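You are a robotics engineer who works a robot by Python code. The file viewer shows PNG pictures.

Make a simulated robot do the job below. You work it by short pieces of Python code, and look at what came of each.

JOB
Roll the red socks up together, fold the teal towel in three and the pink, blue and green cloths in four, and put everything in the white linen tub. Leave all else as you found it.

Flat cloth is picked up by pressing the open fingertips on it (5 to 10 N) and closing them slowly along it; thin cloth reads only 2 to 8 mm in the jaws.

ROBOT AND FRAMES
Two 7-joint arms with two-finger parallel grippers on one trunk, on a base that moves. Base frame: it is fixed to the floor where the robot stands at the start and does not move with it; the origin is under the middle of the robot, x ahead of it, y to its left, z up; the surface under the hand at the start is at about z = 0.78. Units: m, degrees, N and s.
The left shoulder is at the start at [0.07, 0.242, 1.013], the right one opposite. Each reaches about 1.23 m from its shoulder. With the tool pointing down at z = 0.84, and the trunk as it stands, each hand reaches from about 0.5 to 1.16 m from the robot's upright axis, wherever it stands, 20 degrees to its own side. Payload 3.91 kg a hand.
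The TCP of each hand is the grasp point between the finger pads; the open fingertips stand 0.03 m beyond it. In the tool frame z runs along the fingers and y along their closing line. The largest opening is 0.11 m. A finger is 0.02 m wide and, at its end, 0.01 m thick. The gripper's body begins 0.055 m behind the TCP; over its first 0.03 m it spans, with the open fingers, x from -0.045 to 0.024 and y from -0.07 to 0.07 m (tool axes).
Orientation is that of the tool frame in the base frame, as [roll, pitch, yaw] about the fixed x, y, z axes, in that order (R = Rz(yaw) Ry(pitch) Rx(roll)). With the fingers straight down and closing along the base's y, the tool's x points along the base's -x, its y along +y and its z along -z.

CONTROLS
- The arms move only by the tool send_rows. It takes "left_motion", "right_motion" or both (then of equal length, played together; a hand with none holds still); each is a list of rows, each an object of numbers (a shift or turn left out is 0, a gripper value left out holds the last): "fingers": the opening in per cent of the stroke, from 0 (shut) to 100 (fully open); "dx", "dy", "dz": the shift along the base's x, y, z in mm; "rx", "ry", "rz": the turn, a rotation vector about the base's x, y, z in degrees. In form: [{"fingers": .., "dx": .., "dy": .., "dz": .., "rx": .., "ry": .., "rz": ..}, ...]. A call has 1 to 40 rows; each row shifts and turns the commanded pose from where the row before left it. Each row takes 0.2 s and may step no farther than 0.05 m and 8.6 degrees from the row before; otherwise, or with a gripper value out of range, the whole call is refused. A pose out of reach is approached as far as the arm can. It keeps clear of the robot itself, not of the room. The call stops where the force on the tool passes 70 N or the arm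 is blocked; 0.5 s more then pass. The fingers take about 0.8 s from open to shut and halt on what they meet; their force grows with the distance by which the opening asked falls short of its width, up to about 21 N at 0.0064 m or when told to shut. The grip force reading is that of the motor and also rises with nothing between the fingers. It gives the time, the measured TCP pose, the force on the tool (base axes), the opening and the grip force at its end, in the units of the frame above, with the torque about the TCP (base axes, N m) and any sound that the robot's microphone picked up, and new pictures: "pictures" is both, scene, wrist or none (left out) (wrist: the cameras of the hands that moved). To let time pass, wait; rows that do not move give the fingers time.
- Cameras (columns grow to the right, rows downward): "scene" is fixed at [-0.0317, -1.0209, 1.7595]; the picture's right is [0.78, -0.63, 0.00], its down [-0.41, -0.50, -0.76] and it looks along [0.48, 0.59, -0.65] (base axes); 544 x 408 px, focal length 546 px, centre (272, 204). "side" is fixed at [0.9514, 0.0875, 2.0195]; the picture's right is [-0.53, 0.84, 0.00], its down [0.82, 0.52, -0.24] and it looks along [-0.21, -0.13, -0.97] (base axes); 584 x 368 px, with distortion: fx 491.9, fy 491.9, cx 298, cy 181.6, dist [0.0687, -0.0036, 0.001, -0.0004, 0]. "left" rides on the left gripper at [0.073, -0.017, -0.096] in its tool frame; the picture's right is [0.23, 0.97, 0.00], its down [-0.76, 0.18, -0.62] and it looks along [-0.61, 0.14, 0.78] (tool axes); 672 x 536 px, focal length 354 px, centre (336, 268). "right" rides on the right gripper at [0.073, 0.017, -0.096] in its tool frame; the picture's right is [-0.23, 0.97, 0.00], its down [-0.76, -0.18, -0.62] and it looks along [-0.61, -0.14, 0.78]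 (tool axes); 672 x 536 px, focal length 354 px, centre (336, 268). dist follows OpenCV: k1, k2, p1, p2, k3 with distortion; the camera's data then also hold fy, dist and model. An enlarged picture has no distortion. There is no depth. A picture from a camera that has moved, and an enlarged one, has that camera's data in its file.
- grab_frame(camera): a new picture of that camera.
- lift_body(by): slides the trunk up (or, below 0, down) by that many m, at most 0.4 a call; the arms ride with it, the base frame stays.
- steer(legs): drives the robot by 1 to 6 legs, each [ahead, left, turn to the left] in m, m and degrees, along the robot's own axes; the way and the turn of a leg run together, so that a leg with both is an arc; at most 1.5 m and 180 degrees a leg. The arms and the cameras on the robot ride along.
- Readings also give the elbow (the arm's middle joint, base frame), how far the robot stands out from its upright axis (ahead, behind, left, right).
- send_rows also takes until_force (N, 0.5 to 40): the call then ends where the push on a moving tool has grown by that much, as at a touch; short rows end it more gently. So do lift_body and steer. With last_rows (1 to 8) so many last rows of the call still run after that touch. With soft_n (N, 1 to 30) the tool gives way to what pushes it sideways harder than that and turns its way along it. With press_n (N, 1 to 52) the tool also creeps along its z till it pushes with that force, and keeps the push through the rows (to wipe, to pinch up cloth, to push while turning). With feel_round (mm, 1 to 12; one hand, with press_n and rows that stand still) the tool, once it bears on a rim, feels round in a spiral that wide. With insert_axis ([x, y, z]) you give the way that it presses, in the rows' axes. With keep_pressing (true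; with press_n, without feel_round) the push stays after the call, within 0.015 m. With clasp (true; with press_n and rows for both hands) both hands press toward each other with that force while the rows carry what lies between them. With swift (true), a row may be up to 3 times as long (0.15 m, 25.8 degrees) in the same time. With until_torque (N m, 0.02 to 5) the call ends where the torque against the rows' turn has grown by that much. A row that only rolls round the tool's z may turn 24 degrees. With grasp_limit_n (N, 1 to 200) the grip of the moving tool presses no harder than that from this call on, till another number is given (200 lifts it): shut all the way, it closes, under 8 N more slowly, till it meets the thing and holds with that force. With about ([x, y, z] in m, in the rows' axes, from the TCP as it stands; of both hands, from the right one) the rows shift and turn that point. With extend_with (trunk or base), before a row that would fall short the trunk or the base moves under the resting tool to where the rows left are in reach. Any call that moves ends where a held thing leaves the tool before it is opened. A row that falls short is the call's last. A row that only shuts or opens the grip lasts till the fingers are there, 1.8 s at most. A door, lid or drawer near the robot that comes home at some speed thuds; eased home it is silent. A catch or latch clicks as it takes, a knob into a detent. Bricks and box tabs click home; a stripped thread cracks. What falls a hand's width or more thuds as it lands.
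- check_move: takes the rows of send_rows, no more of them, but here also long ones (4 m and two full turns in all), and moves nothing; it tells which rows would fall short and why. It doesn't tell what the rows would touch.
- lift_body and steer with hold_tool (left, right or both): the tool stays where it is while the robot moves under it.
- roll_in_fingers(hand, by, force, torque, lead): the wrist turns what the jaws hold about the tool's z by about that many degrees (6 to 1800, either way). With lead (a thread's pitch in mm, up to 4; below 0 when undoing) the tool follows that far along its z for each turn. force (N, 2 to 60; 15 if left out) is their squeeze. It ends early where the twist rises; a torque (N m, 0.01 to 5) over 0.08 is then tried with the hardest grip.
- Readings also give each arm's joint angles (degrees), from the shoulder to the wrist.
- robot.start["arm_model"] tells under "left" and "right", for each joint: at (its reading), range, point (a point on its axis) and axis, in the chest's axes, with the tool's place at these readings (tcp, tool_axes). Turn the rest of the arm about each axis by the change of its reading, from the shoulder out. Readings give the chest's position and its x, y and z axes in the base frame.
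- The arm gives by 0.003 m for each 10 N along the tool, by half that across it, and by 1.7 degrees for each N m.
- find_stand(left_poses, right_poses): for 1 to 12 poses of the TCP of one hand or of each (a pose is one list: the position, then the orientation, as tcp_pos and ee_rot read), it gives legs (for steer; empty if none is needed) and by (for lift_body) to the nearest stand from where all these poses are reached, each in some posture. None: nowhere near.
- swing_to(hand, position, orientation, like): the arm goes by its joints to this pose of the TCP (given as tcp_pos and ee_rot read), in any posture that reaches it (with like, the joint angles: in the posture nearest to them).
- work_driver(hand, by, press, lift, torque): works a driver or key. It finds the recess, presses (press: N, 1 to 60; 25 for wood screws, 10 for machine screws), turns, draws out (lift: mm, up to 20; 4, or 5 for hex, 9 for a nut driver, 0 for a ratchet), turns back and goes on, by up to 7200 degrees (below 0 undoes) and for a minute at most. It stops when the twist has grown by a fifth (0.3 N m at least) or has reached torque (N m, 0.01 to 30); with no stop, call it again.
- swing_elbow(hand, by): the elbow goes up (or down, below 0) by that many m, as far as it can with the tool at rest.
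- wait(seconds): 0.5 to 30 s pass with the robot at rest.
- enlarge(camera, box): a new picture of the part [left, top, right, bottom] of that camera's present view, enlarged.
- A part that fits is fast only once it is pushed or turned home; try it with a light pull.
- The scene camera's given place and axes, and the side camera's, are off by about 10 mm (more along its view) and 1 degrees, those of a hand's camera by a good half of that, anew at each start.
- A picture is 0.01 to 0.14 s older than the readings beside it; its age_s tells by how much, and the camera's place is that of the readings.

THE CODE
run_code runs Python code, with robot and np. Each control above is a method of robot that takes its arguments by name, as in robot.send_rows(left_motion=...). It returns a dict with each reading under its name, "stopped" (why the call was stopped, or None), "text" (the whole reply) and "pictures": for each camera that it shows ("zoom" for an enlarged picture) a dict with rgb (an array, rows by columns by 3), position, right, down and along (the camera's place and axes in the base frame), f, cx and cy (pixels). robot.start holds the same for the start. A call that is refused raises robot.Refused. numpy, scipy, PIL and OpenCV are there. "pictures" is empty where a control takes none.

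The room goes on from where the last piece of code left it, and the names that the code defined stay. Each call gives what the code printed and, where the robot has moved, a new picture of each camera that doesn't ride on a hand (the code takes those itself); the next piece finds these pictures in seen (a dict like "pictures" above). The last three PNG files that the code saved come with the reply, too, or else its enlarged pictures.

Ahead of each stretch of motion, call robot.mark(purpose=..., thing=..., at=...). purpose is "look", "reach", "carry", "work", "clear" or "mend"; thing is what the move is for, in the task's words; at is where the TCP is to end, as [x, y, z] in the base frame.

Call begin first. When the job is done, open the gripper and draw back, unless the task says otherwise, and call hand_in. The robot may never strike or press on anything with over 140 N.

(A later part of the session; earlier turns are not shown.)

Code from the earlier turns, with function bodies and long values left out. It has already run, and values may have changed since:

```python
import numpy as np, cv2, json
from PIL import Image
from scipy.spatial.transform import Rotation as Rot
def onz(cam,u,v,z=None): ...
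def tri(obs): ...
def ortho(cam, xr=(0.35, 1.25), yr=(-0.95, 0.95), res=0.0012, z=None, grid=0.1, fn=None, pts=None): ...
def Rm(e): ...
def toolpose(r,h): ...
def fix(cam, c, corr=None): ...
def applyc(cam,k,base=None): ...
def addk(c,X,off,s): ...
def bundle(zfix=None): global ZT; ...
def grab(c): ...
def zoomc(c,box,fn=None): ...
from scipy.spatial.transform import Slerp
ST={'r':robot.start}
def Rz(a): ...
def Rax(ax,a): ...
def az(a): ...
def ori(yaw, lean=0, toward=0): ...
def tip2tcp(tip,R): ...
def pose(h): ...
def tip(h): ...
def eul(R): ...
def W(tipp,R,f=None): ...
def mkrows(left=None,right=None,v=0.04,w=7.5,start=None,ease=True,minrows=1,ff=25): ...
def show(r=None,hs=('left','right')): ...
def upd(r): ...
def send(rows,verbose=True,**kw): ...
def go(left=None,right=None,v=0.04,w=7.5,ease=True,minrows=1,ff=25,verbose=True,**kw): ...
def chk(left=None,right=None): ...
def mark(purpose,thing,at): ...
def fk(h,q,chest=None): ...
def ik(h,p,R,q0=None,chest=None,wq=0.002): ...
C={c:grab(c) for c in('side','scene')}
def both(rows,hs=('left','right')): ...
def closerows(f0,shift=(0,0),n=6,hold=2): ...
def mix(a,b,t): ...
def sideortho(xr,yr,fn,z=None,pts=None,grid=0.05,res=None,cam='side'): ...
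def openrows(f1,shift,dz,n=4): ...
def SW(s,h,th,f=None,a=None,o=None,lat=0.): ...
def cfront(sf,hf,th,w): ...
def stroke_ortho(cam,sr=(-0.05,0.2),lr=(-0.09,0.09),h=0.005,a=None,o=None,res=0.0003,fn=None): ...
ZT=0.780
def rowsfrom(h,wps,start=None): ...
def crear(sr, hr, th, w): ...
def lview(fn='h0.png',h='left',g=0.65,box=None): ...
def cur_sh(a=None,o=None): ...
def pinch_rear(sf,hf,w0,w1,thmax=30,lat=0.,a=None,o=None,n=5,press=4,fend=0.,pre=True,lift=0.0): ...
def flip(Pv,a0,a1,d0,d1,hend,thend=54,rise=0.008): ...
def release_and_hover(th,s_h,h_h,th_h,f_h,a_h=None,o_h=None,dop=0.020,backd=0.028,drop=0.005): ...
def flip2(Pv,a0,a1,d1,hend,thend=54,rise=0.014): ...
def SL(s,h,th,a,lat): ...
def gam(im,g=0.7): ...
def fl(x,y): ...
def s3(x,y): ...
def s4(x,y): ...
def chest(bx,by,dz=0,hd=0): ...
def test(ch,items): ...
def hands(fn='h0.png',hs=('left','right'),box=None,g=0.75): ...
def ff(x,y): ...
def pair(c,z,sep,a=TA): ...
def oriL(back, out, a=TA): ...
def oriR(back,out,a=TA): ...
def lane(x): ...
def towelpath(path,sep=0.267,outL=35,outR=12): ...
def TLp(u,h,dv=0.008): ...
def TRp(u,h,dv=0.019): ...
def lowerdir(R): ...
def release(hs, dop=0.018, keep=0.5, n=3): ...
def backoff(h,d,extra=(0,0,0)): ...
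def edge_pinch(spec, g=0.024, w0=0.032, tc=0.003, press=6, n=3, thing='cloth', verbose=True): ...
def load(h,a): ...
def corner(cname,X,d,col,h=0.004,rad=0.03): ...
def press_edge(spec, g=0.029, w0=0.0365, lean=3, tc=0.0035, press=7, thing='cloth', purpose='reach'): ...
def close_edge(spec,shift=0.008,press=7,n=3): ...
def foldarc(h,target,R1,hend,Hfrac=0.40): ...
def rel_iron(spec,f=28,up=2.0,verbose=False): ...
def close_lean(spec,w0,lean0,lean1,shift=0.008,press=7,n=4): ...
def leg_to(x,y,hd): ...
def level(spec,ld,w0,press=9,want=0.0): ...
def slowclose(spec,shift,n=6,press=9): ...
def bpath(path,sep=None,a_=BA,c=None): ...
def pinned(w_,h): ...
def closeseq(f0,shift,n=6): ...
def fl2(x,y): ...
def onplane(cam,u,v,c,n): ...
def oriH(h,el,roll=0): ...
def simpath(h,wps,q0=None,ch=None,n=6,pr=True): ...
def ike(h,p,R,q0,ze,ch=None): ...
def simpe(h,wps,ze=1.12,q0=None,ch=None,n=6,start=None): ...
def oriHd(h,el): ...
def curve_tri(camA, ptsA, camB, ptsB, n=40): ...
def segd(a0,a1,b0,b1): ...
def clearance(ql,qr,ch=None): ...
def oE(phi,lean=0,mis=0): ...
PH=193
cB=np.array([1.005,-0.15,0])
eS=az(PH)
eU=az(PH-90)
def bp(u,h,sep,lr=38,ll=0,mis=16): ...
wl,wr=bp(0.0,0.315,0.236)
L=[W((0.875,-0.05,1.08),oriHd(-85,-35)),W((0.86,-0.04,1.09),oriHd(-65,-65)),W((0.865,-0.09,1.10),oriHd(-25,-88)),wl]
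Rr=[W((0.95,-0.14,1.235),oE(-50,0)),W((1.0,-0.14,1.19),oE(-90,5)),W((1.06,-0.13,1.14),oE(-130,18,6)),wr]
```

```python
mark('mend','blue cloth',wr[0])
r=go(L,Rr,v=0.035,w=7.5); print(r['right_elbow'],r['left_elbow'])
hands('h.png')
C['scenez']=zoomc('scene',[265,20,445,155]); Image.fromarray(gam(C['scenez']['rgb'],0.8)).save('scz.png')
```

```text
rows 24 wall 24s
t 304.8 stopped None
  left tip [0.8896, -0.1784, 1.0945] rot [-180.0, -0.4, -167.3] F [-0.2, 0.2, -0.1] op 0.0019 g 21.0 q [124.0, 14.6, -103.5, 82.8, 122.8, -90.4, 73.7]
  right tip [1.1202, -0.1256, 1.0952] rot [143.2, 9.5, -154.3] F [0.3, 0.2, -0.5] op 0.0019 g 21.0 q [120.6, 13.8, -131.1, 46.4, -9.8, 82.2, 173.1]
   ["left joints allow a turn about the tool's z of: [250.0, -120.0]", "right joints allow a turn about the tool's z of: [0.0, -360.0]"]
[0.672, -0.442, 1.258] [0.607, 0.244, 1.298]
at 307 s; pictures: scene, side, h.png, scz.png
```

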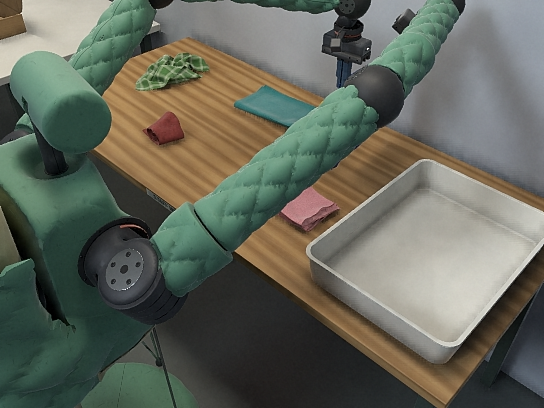

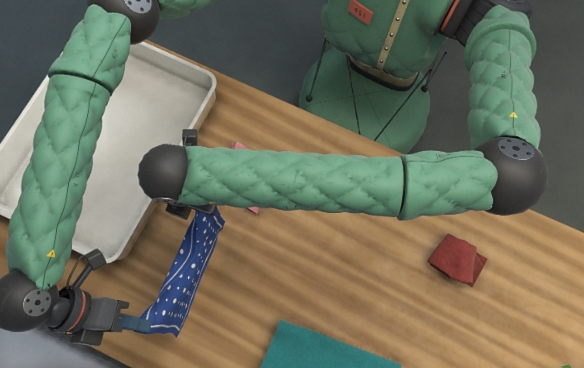

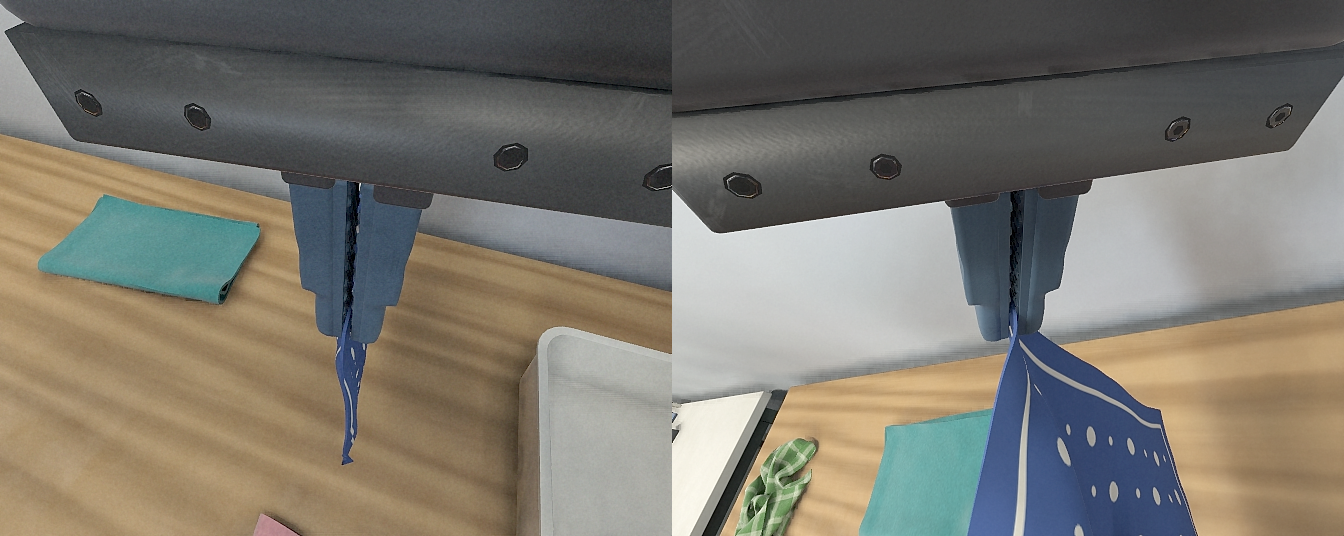

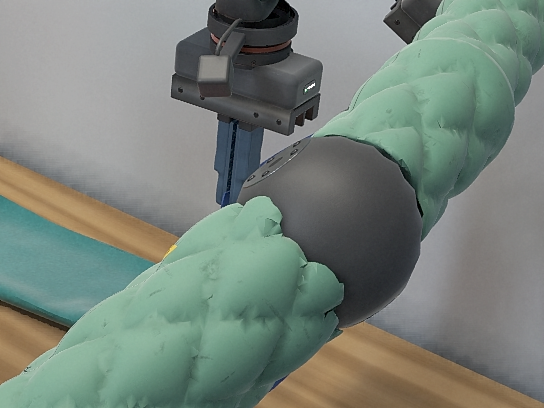

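```python
C['sidez']=zoomc('side',[70,190,300,345]); Image.fromarray(gam(C['sidez']['rgb'],0.7)).resize((1168,736),Image.LANCZOS).save('sdz.png')
C['rightz']=zoomc('right',[120,0,420,240]); Image.fromarray(gam(C['rightz']['rgb'][::-1,::-1],0.7)).save('rz.png')
C['leftz']=zoomc('left',[240,50,440,250]); Image.fromarray(gam(C['leftz']['rgb'][::-1,::-1],0.7)).save('lz.png')
```

```text
at 307 s; pictures: sdz.png, rz.png, lz.png
```

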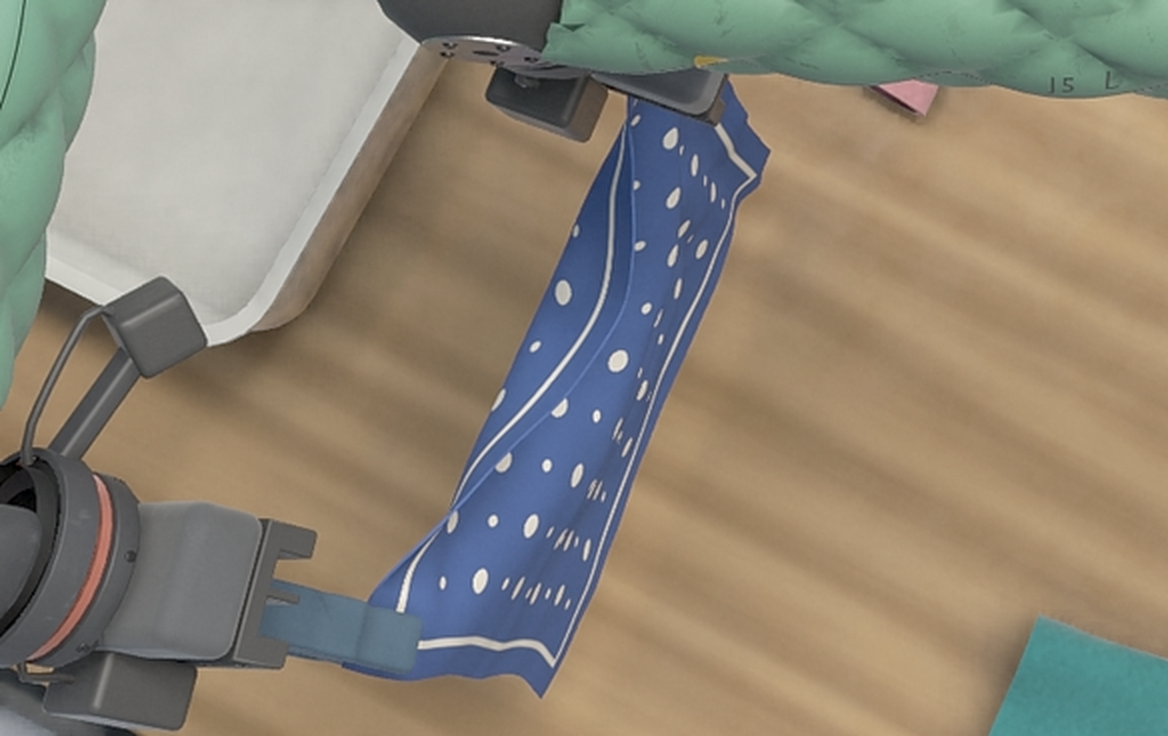

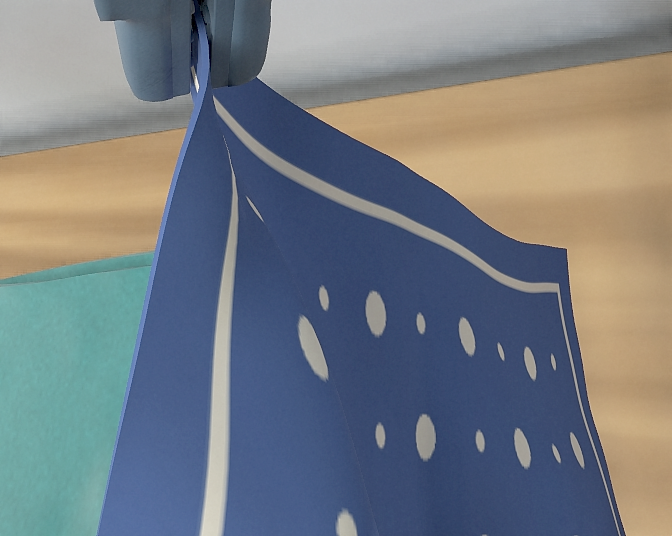

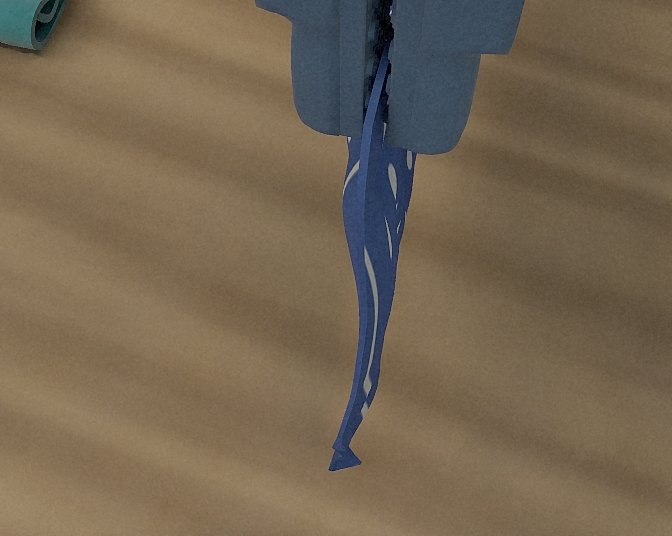

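```python
def f1(x,y): return (672-x,536-y)
X1,e=tri([(C['sidez'],542/2,698/2),(C['rightz'],*f1(567,248))]); print('far',np.round(X1,4),e)
X2,e=tri([(C['sidez'],770/2,151/2),(C['leftz'],*f1(329,470))]); print('near',np.round(X2,4),e)
print('near onz',np.round(onz(C['sidez'],770/2,151/2,X1[2]),4), np.linalg.norm(X1-onz(C['sidez'],770/2,151/2,X1[2])))
for X in (X1,onz(C['sidez'],770/2,151/2,X1[2]),tip('left'),tip('right')): print('s,u',np.round([(X-cB)@eS,(X-cB)@eU,X[2]-ZT],4))
SEP=0.247
path=[(0.0,0.275),(0.02,0.258),(0.06,0.235),(0.11,0.19),(0.15,0.145),(0.16,0.125),(0.135,0.112),(0.08,0.07),(0.04,0.03)]
P=[bp(u,h,SEP,lr=45,mis=22) for u,h in path]; L=[p[0] for p in P]; Rr=[p[1] for p in P]
for k in (1,3,5,7,9):
    ql=simpath('left',L[:k],pr=False,n=2); qr=simpath('right',Rr[:k],pr=False,n=2)
    print(k,np.round(ql).astype(int).tolist(),np.round(qr).astype(int).tolist(),np.round(fk('right',qr)[2][3],2),round(clearance(ql,qr),3))
r=chk(L,Rr)
```

```text
far [ 1.1469 -0.1161  0.8496] [array([-1.5,  1.5]), array([ 0.5, -4.6])]
near [ 0.8751 -0.1722  0.85  ] [array([-0.8,  0.3]), array([ 1.8, -1.1])]
near onz [ 0.8745 -0.1718  0.8496] 0.27802982997346465
s,u [-0.1458  0.0011  0.0696]
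s,u [0.1321 0.0081 0.0696]
s,u [ 0.1188 -0.0018  0.3145]
s,u [-0.1177 -0.0021  0.3152]
1 [122, 15, -105, 85, 121, -87, 75] [115, 15, -127, 46, -8, 80, 165] [ 0.69 -0.46  1.21] 0.191
3 [121, 22, -107, 93, 118, -85, 75] [114, 13, -127, 50, -7, 73, 166] [ 0.7  -0.44  1.2 ] 0.21
5 [118, 31, -111, 103, 112, -79, 75] [110, 9, -127, 54, -8, 64, 166] [ 0.72 -0.4   1.17] 0.233
7 [116, 29, -112, 103, 111, -77, 76] [108, 10, -128, 54, -8, 63, 164] [ 0.72 -0.41  1.15] 0.231
9 [110, 19, -113, 96, 108, -72, 80] [103, 16, -129, 54, -9, 64, 157] [ 0.73 -0.46  1.11] 0.213
check 10 every row is in reach
at 307 s; pictures: scene, side
```

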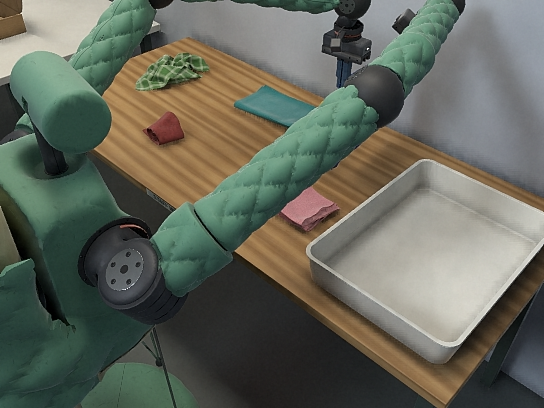

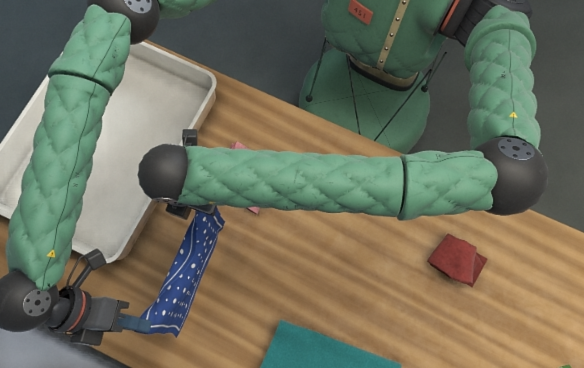

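```python
path=[(-0.008,0.266),(0.008,0.247),(0.05,0.224),(0.10,0.18),(0.145,0.135),(0.16,0.112)]
P=[bp(u,h,0.2465,lr=42,mis=23) for u,h in path]; L=[p[0] for p in P]; Rr=[p[1] for p in P]
r=chk(L,Rr)
if 'every row' in r['text']:
    mark('work','blue cloth',Rr[-1][0])
    r=go(L,Rr,v=0.02,w=6)
    sideortho((0.8,1.22),(-0.33,0.12),'so.png')
    hands('h.png')
```

```text
check 7 every row is in reach
rows 16 wall 10s
t 311.3 stopped None
  left tip [0.8497, -0.0206, 0.8915] rot [-179.9, 0.2, -166.8] F [-0.1, 0.1, -0.1] op 0.0019 g 20.7 q [117.5, 31.8, -112.8, 105.1, 110.1, -77.1, 76.1]
  right tip [1.0887, 0.0354, 0.8917] rot [140.4, 15.2, -149.4] F [0.8, 0.5, -0.5] op 0.0019 g 20.9 q [110.5, 9.0, -128.4, 56.6, -9.8, 61.2, 165.7]
   ["left joints allow a turn about the tool's z of: [250.0, -110.0]", "right joints allow a turn about the tool's z of: [10.0, -360.0]"]
at 312 s; pictures: scene, side, so.png, h.png
```

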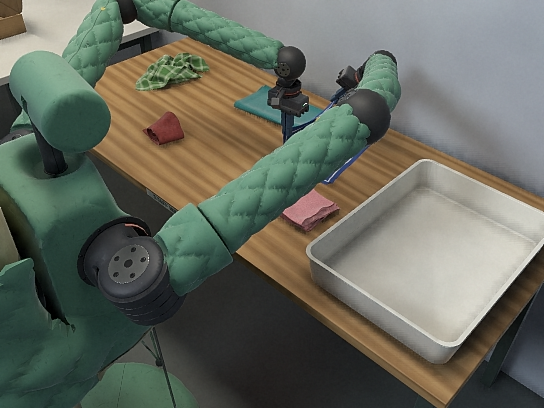

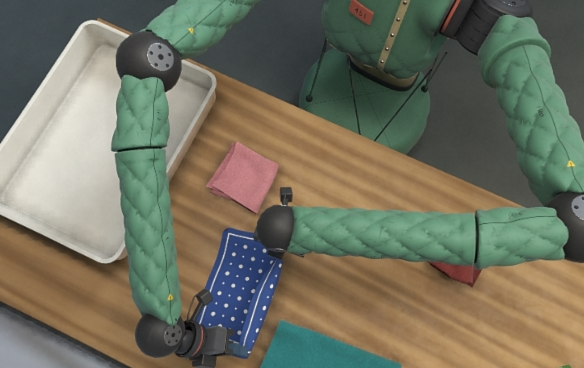

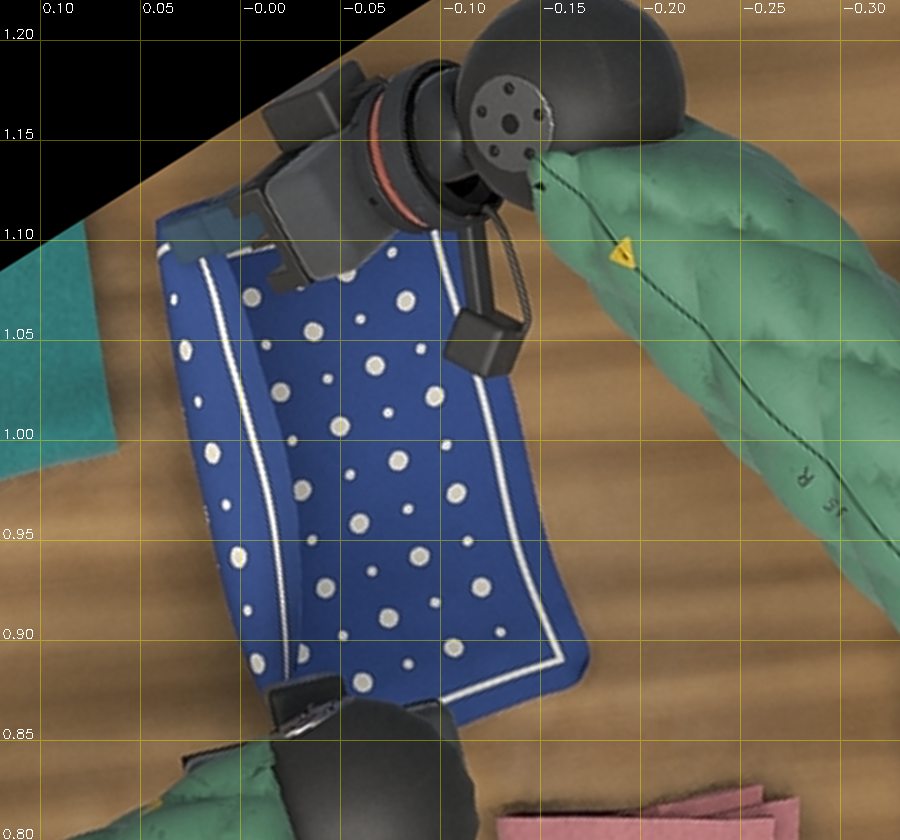

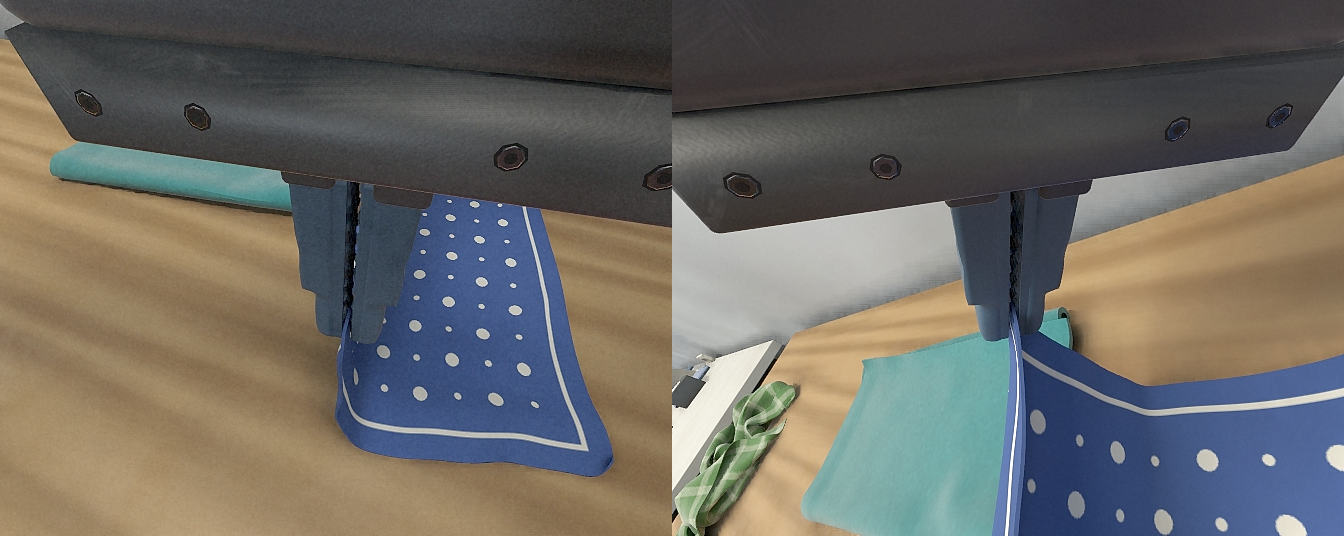

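```python
C['leftz']=zoomc('left',[30,20,230,180]); Image.fromarray(gam(C['leftz']['rgb'][::-1,::-1],0.7)).save('lz.png')
C['scenez']=zoomc('scene',[300,140,380,200]); Image.fromarray(gam(C['scenez']['rgb'],0.7)).resize((1088,816),Image.LANCZOS).save('scz.png')
C['sidez']=zoomc('side',[195,210,275,260]); Image.fromarray(gam(C['sidez']['rgb'],0.7)).save('sdz.png')
```

```text
at 312 s; pictures: lz.png, scz.png, sdz.png
```

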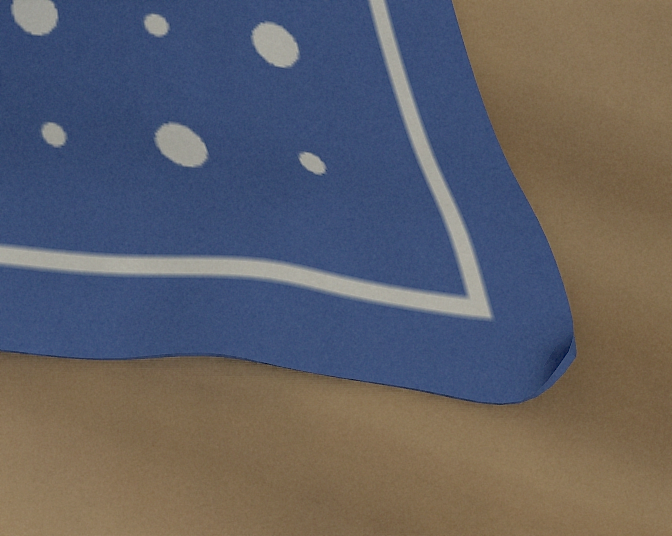

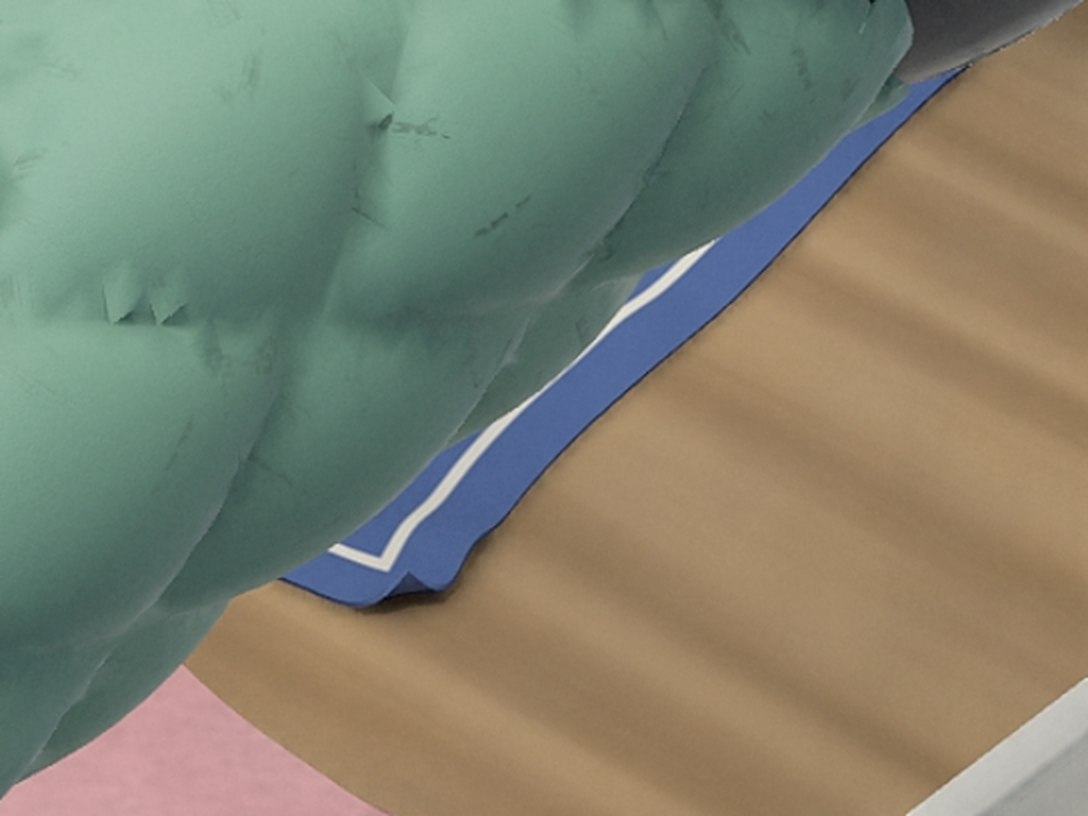

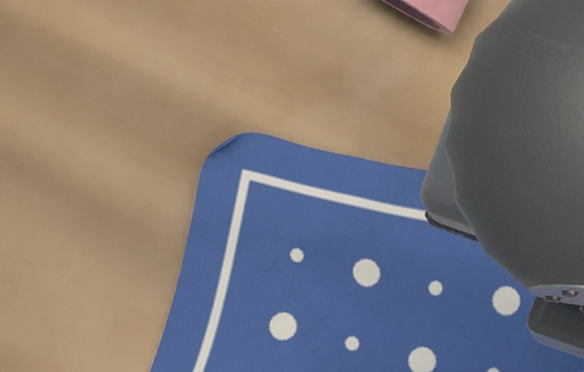

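```python
def bp2(u,h,lr,ll,mis,sl=0.120,sr=-0.127,du=0.0):
    c=cB+u*eU+[0,0,ZT+h]
    return W(c+eS*sl+du*eU,oE(PH,ll)),W(c+eS*sr,oE(PH,lr,mis))
P=[bp2(0.14,0.112,42,4,22,0.122,-0.125),bp2(0.10,0.088,42,12,20),bp2(0.065,0.053,42,20,18),bp2(0.046,0.027,42,25,16,du=-0.003),bp2(0.040,0.0135,42,26,15,du=-0.005)]
L=[p[0] for p in P]; Rr=[p[1] for p in P]
ql=simpath('left',L,n=2); qr=simpath('right',Rr,n=2); print(clearance(ql,qr))
r=chk(L,Rr)
if 'every row' in r['text'] and clearance(ql,qr)>0.125:
    mark('work','blue cloth',Rr[-1][0])
    r=go(L,Rr,v=0.018,w=6)
    sideortho((0.8,1.22),(-0.33,0.12),'so.png')
    hands('h.png')
```

```text
left [ 0.855 -0.043  0.922] err 0.00 [117, 28, -114, 102, 111, -80, 76]
left [ 0.867 -0.086  0.897] err 0.00 [116, 20, -116, 96, 111, -84, 78]
left [ 0.876 -0.124  0.861] err 0.00 [114, 12, -118, 91, 110, -88, 79]
left [ 0.881 -0.147  0.834] err 0.00 [112, 7, -120, 87, 110, -91, 79]
left [ 0.883 -0.156  0.82 ] err 0.00 [111, 6, -120, 86, 110, -91, 80]
right [ 1.1   -0.005  0.914] err 0.00 [109, 9, -129, 54, -10, 63, 166]
right [ 1.111 -0.044  0.89 ] err 0.00 [108, 11, -130, 54, -10, 64, 165]
right [ 1.119 -0.078  0.855] err 0.00 [106, 13, -130, 53, -10, 64, 164]
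right [ 1.123 -0.096  0.829] err 0.00 [104, 14, -131, 53, -10, 64, 164]
right [ 1.124 -0.102  0.816] err 0.00 [104, 14, -131, 53, -10, 64, 164]
0.11128799552210494
check 4 every row is in reach
at 312 s; pictures: scene, side
```

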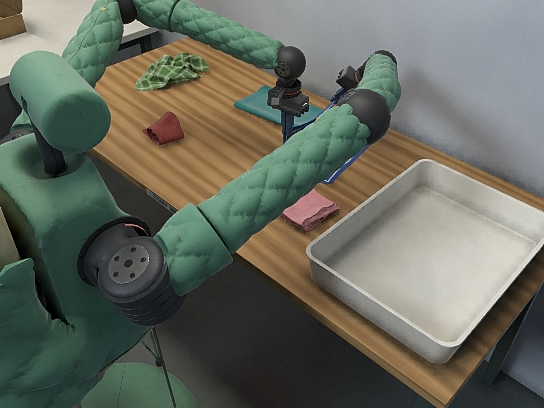

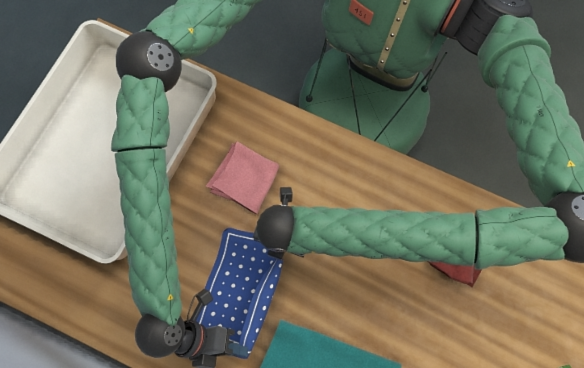

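```python
P=[bp2(0.14,0.112,42,2,22,0.122,-0.125),bp2(0.10,0.088,42,7,20),bp2(0.065,0.053,42,12,18),bp2(0.046,0.026,42,15,16,du=-0.003),bp2(0.040,0.0125,42,16,15,du=-0.005)]
L=[p[0] for p in P]; Rr=[p[1] for p in P]
ql=simpath('left',L,n=2,pr=False); qr=simpath('right',Rr,n=2,pr=False); print(clearance(ql,qr))
r=chk(L,Rr)
if 'every row' in r['text'] and clearance(ql,qr)>0.125:
    mark('work','blue cloth',Rr[-1][0])
    r=go(L,Rr,v=0.018,w=6)
    sideortho((0.8,1.22),(-0.33,0.12),'so.png')
    hands('h.png')
```

```text
0.1410336919422139
check 4 every row is in reach
rows 12 wall 11s
t 315.1 stopped None
  left tip [0.8804, -0.1431, 0.7928] rot [164.1, 0.0, -167.0] F [-0.3, -0.3, 1.9] op 0.0019 g 21.5 q [111.6, 10.8, -117.8, 91.0, 109.3, -83.2, 80.9]
  right tip [1.1204, -0.0826, 0.7926] rot [138.8, 10.1, -155.8] F [0.4, 0.1, -0.5] op 0.0019 g 21.0 q [104.5, 15.3, -130.8, 55.0, -10.2, 62.4, 164.5]
   ["left joints allow a turn about the tool's z of: [250.0, -100.0]", "right joints allow a turn about the tool's z of: [10.0, -350.0]"]
at 315 s; pictures: scene, side, so.png, h.png
```

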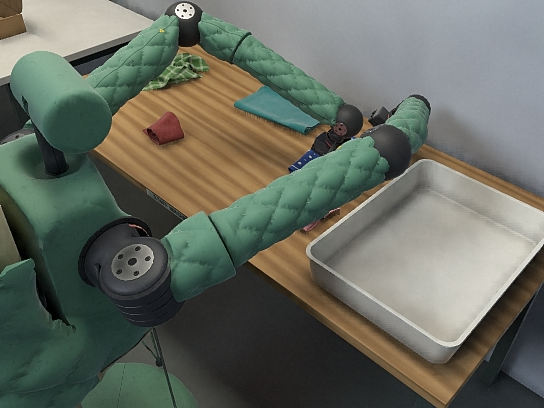

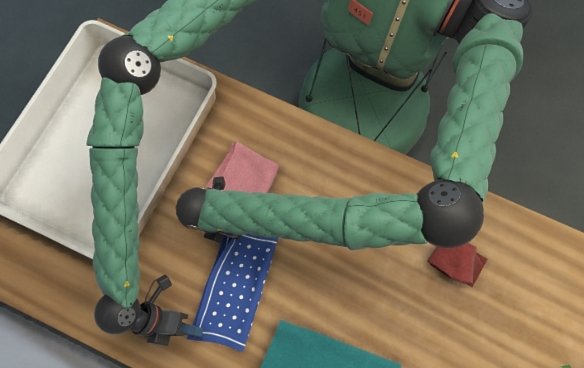

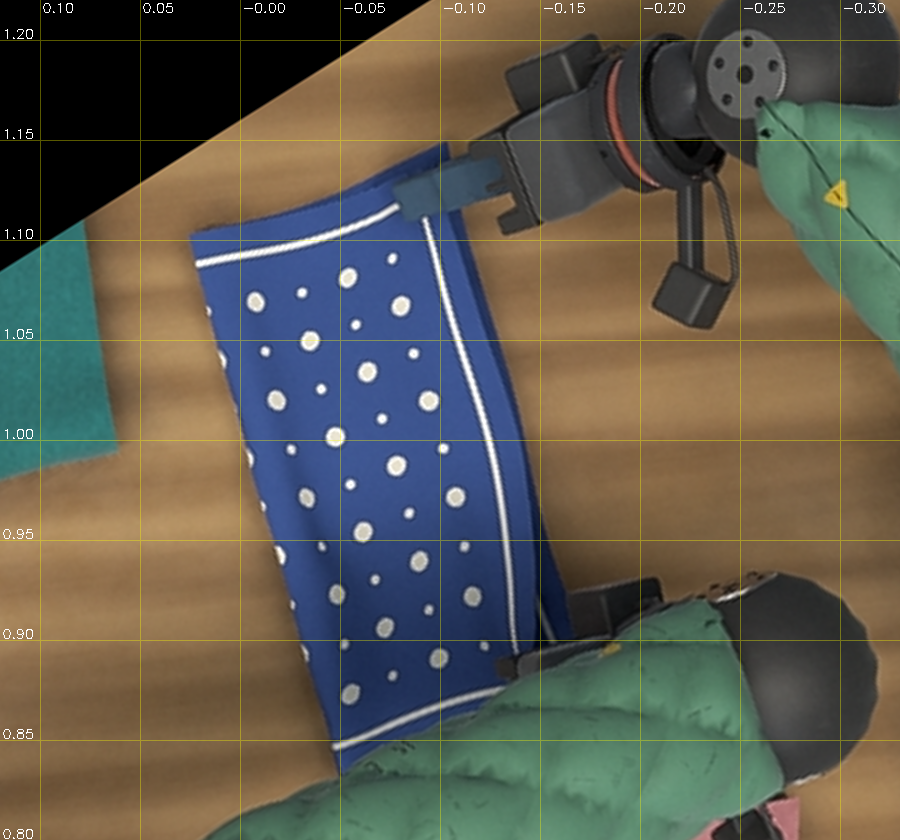

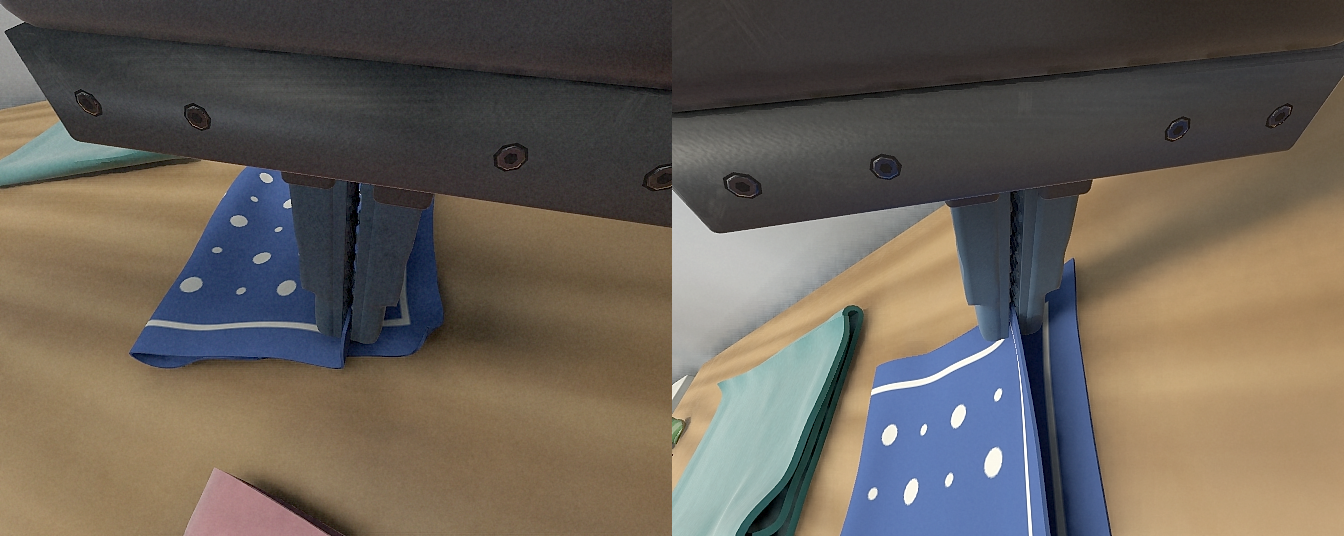

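```python
pr_,Rr_=pose('right'); pl_,Rl_=pose('left')
e=-eU*1000
ld_=lowerdir(Rr_); dR=-ld_*0.007*1000
zb=-Rr_[:,2]*1000
rowsR=[dict(fingers=15.,dx=dR[0]/2,dy=dR[1]/2,dz=dR[2]/2),dict(dx=dR[0]/2,dy=dR[1]/2,dz=dR[2]/2),dict(dz=0),
       dict(dx=e[0]*0.008,dy=e[1]*0.008,dz=0),dict(dx=e[0]*0.012,dy=e[1]*0.012,dz=0),dict(dx=e[0]*0.012,dy=e[1]*0.012,dz=2),dict(dx=e[0]*0.010,dy=e[1]*0.010,dz=10),dict(dx=e[0]*0.006,dy=e[1]*0.006,dz=25),dict(dz=25)]
rowsL=[dict(fingers=15.,dz=1.5,dx=-e[0]*0.001,dy=-e[1]*0.001),dict(dz=0.5),dict(dz=0),
       dict(dx=e[0]*0.008,dy=e[1]*0.008,dz=0),dict(dx=e[0]*0.012,dy=e[1]*0.012,dz=-1),dict(dx=e[0]*0.012,dy=e[1]*0.012,dz=0),dict(dx=e[0]*0.006,dy=e[1]*0.006,dz=4),dict(dz=20),dict(dz=25)]
mark('clear','blue cloth',pr_+[0,-0.04,0.06])
r=send({'left_motion':rowsL,'right_motion':rowsR})
sideortho((0.8,1.22),(-0.33,0.12),'so.png')
hands('h.png')
```

```text
rows 9 wall 4s
t 318.1 stopped None
  left tip [0.8871, -0.1793, 0.8437] rot [164.0, -0.1, -167.0] F [-0.4, -0.1, 0.3] op 0.017 g 0.1 q [113.6, 7.9, -115.1, 87.2, 112.4, -86.8, 80.0]
  right tip [1.1275, -0.1252, 0.8604] rot [138.7, 10.0, -155.8] F [0.8, 0.4, -0.4] op 0.017 g 0.0 q [108.9, 17.6, -131.8, 54.8, -9.1, 67.2, 164.8]
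   ["left joints allow a turn about the tool's z of: [250.0, -110.0]", "right joints allow a turn about the tool's z of: [10.0, -350.0]"]
at 318 s; pictures: scene, side, so.png, h.png
```

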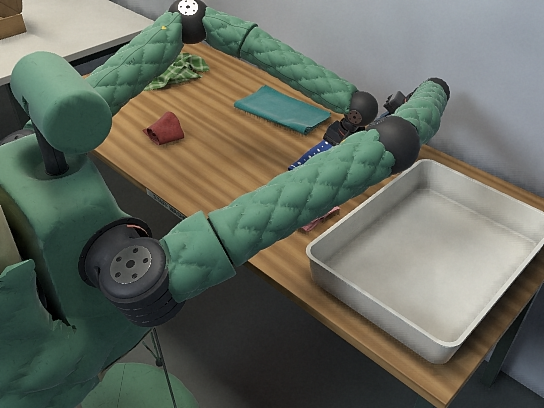

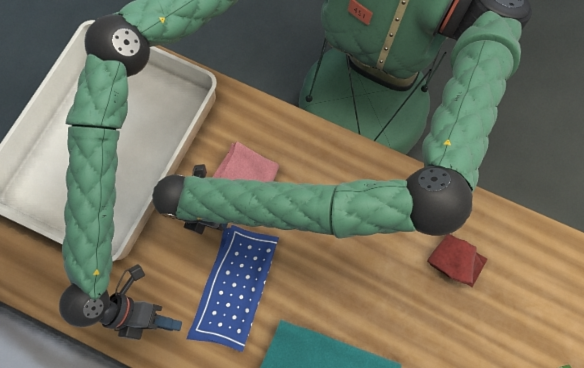

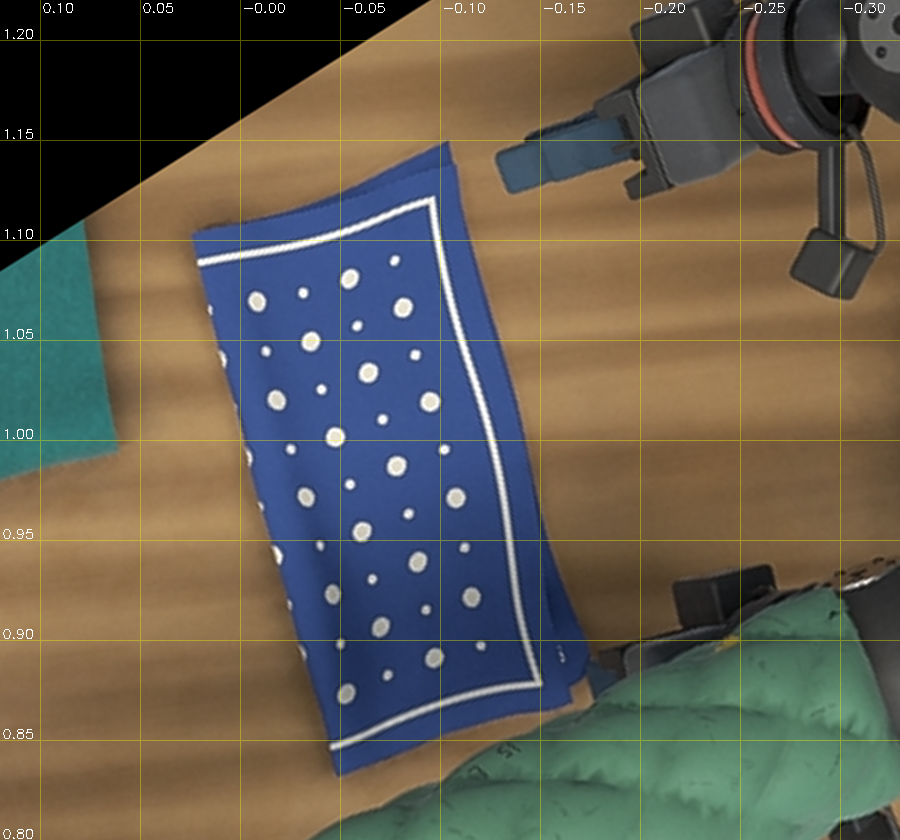

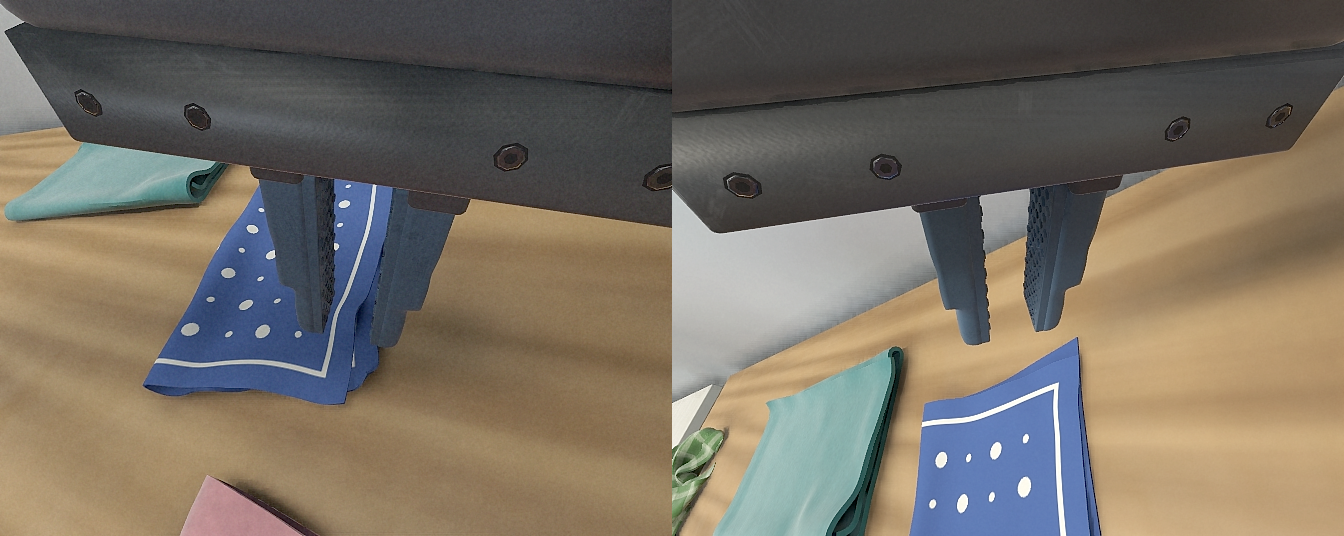

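```python
aB=195.5; Eb=np.array([1.119,-0.040,0])
Rk=ori(aB-90,-3,aB)
Rr=[W((1.125,-0.09,0.865),oriH(-115,-72)@np.eye(3),30),W(np.array([Eb[0],Eb[1],ZT+0.035])+0.011*az(aB),Rk,42)]
# middle waypoint: half way in orientation
Rm=Slerp([0,1],Rot.from_matrix(np.array([pose('right')[1],Rk])))(0.55).as_matrix(); Rr[0]=W((1.125,-0.085,0.86),Rm,32)
L=[W((0.84,0.10,0.97),ori(5)),W((0.80,0.52,1.02),ori(20),36)]
ql=simpath('left',L); qr=simpath('right',Rr)
r=chk(L,Rr)
if 'every row' in r['text']:
    mark('reach','blue cloth',Rr[-1][0])
    r=go(L,Rr,v=0.045,w=7.5)
    hands('h.png')
    C['right']=grab('right')
    ortho(C['right'],(1.02,1.2),(-0.13,0.06),0.00022,ZT+0.003,0.02,'ro.png')
```

```text
Traceback (most recent call last):
  File "code119", line 7, in <module>
    ql=simpath('left',L); qr=simpath('right',Rr)
  File "code91", line 11, in simpath
    p,R=pose(h)
        ~~~~^^^
  File "code8", line 13, in pose
    def pose(h): return toolpose(ST['r'],h)
                        ~~~~~~~~^^^^^^^^^^^
  File "code7", line 3, in toolpose
    def toolpose(r,h): return np.array(r[h+'_tcp_pos']),Rm(r[h+'_ee_rot'])
                                                        ~~^^^^^^^^^^^^^^^^
TypeError: 'numpy.ndarray' object is not callable
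at 318 s; pictures: none, as the robot has not moved
```

```python
def Rm(rpy): return Rot.from_euler('xyz',rpy,degrees=True).as_matrix()
print(np.round(pose('right')[1]-oE(PH,42,15),2).max())
ql=simpath('left',L); qr=simpath('right',Rr)
r=chk(L,Rr)
if 'every row' in r['text']:
    mark('reach','blue cloth',Rr[-1][0])
    r=go(L,Rr,v=0.045,w=7.5)
    hands('h.png')
    C['right']=grab('right')
    ortho(C['right'],(1.02,1.2),(-0.13,0.06),0.00022,ZT+0.003,0.02,'ro.png')
```

```text
-0.0
left [0.84 0.1  1.  ] err 0.00 [122, 43, -112, 105, 112, -85, 58]
left [0.8  0.52 1.05] err 0.00 [130, 70, -117, 91, 103, -101, 36]
right [ 1.132 -0.093  0.888] err 0.00 [107, 4, -134, 40, -25, 83, 133]
right [ 1.11  -0.043  0.845] err 0.00 [110, -1, -138, 49, -40, 75, 110]
check 17 every row is in reach
rows 19 wall 4s
t 323.1 stopped None
  left tip [0.8005, 0.5207, 1.0188] rot [179.9, -0.3, -160.0] F [-0.2, 0.4, -0.2] op 0.04 g 0.0 q [131.0, 69.7, -116.7, 91.9, 103.5, -101.6, 36.8]
  right tip [1.1089, -0.0418, 0.8145] rot [177.2, 0.4, -74.5] F [0.1, 0.3, -0.2] op 0.0459 g 0.1 q [106.9, 4.1, -125.4, 51.6, -53.3, 77.8, 115.2]
   ["left joints allow a turn about the tool's z of: [210.0, -130.0]", "right joints allow a turn about the tool's z of: [60.0, -290.0]"]
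at 323 s; pictures: scene, side, h.png, ro.png
```

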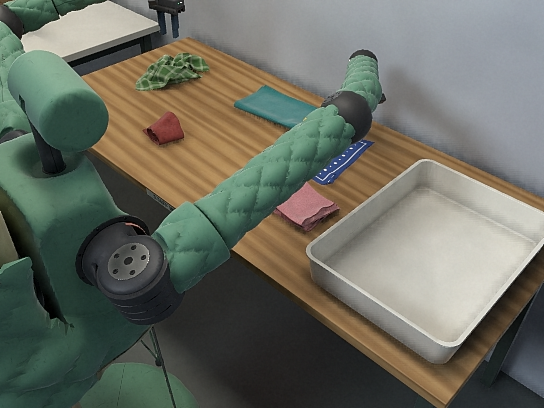

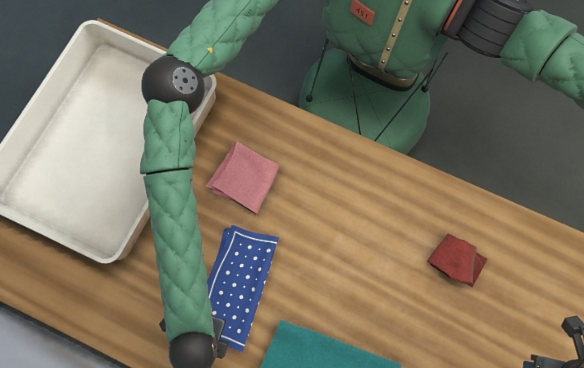

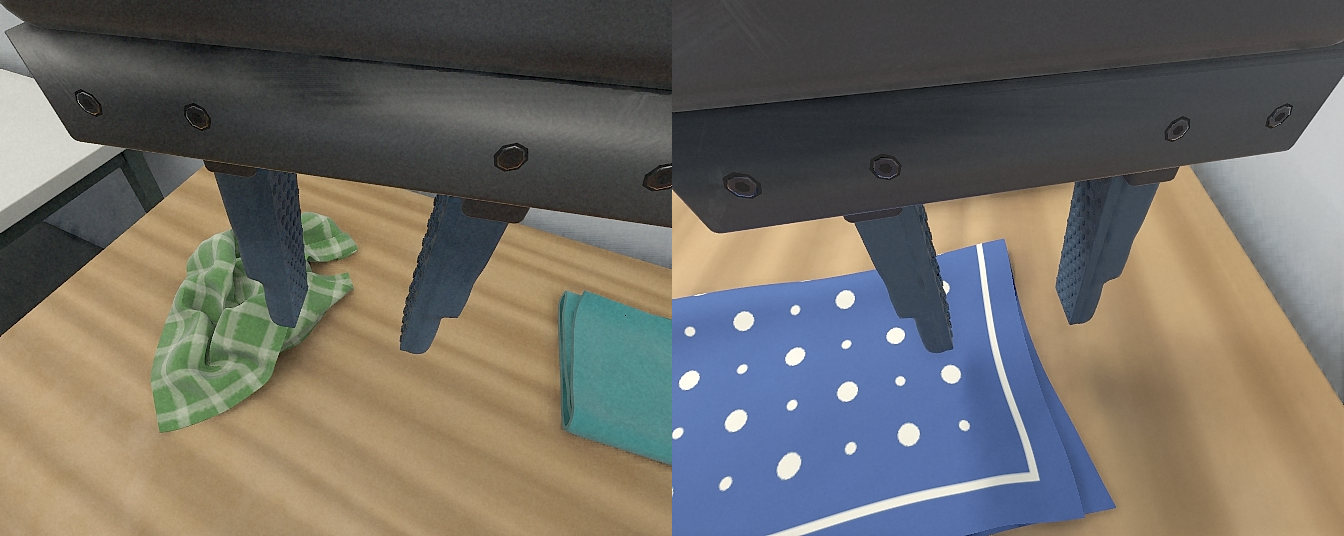

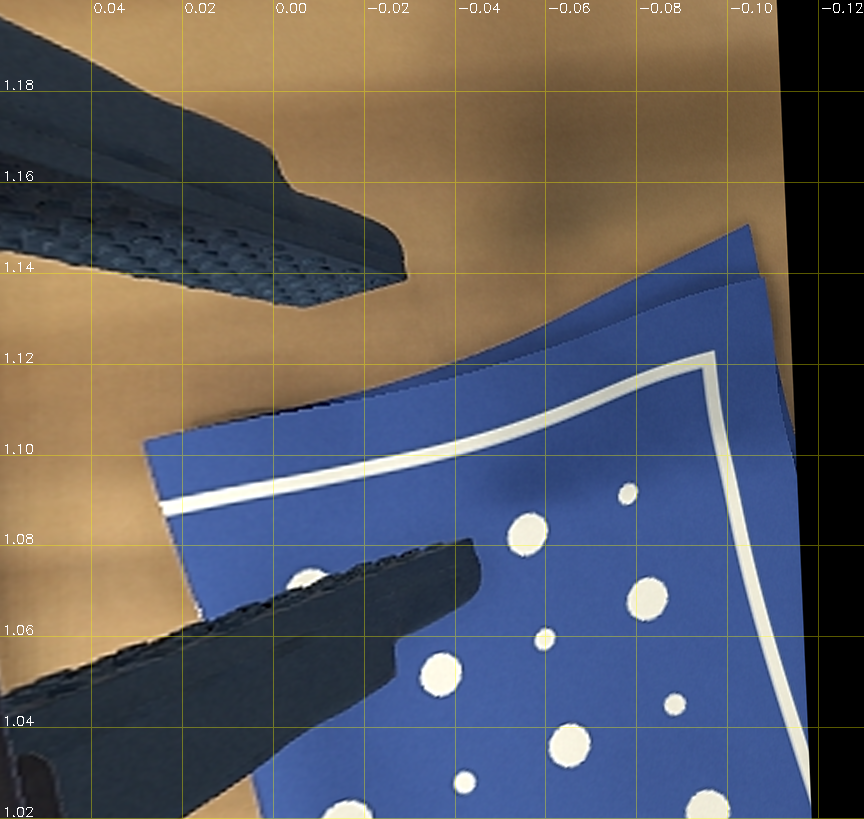

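```python
spec={'right':((1.1195,-0.040),aB,aB-90,0)}
ld=press_edge(spec,g=0.034,w0=0.046,lean=2.5,tc=0.004,press=9,thing='blue cloth')
show(None,['right']) if False else None
lview('h.png','right',0.75,box=[130,60,530,380])
```

```text
loads {'right': -0.0146} {'right': (np.float64(0.7805), [0.6, -2.2, 11.5])}
at 325 s; pictures: scene, side, h.png
```

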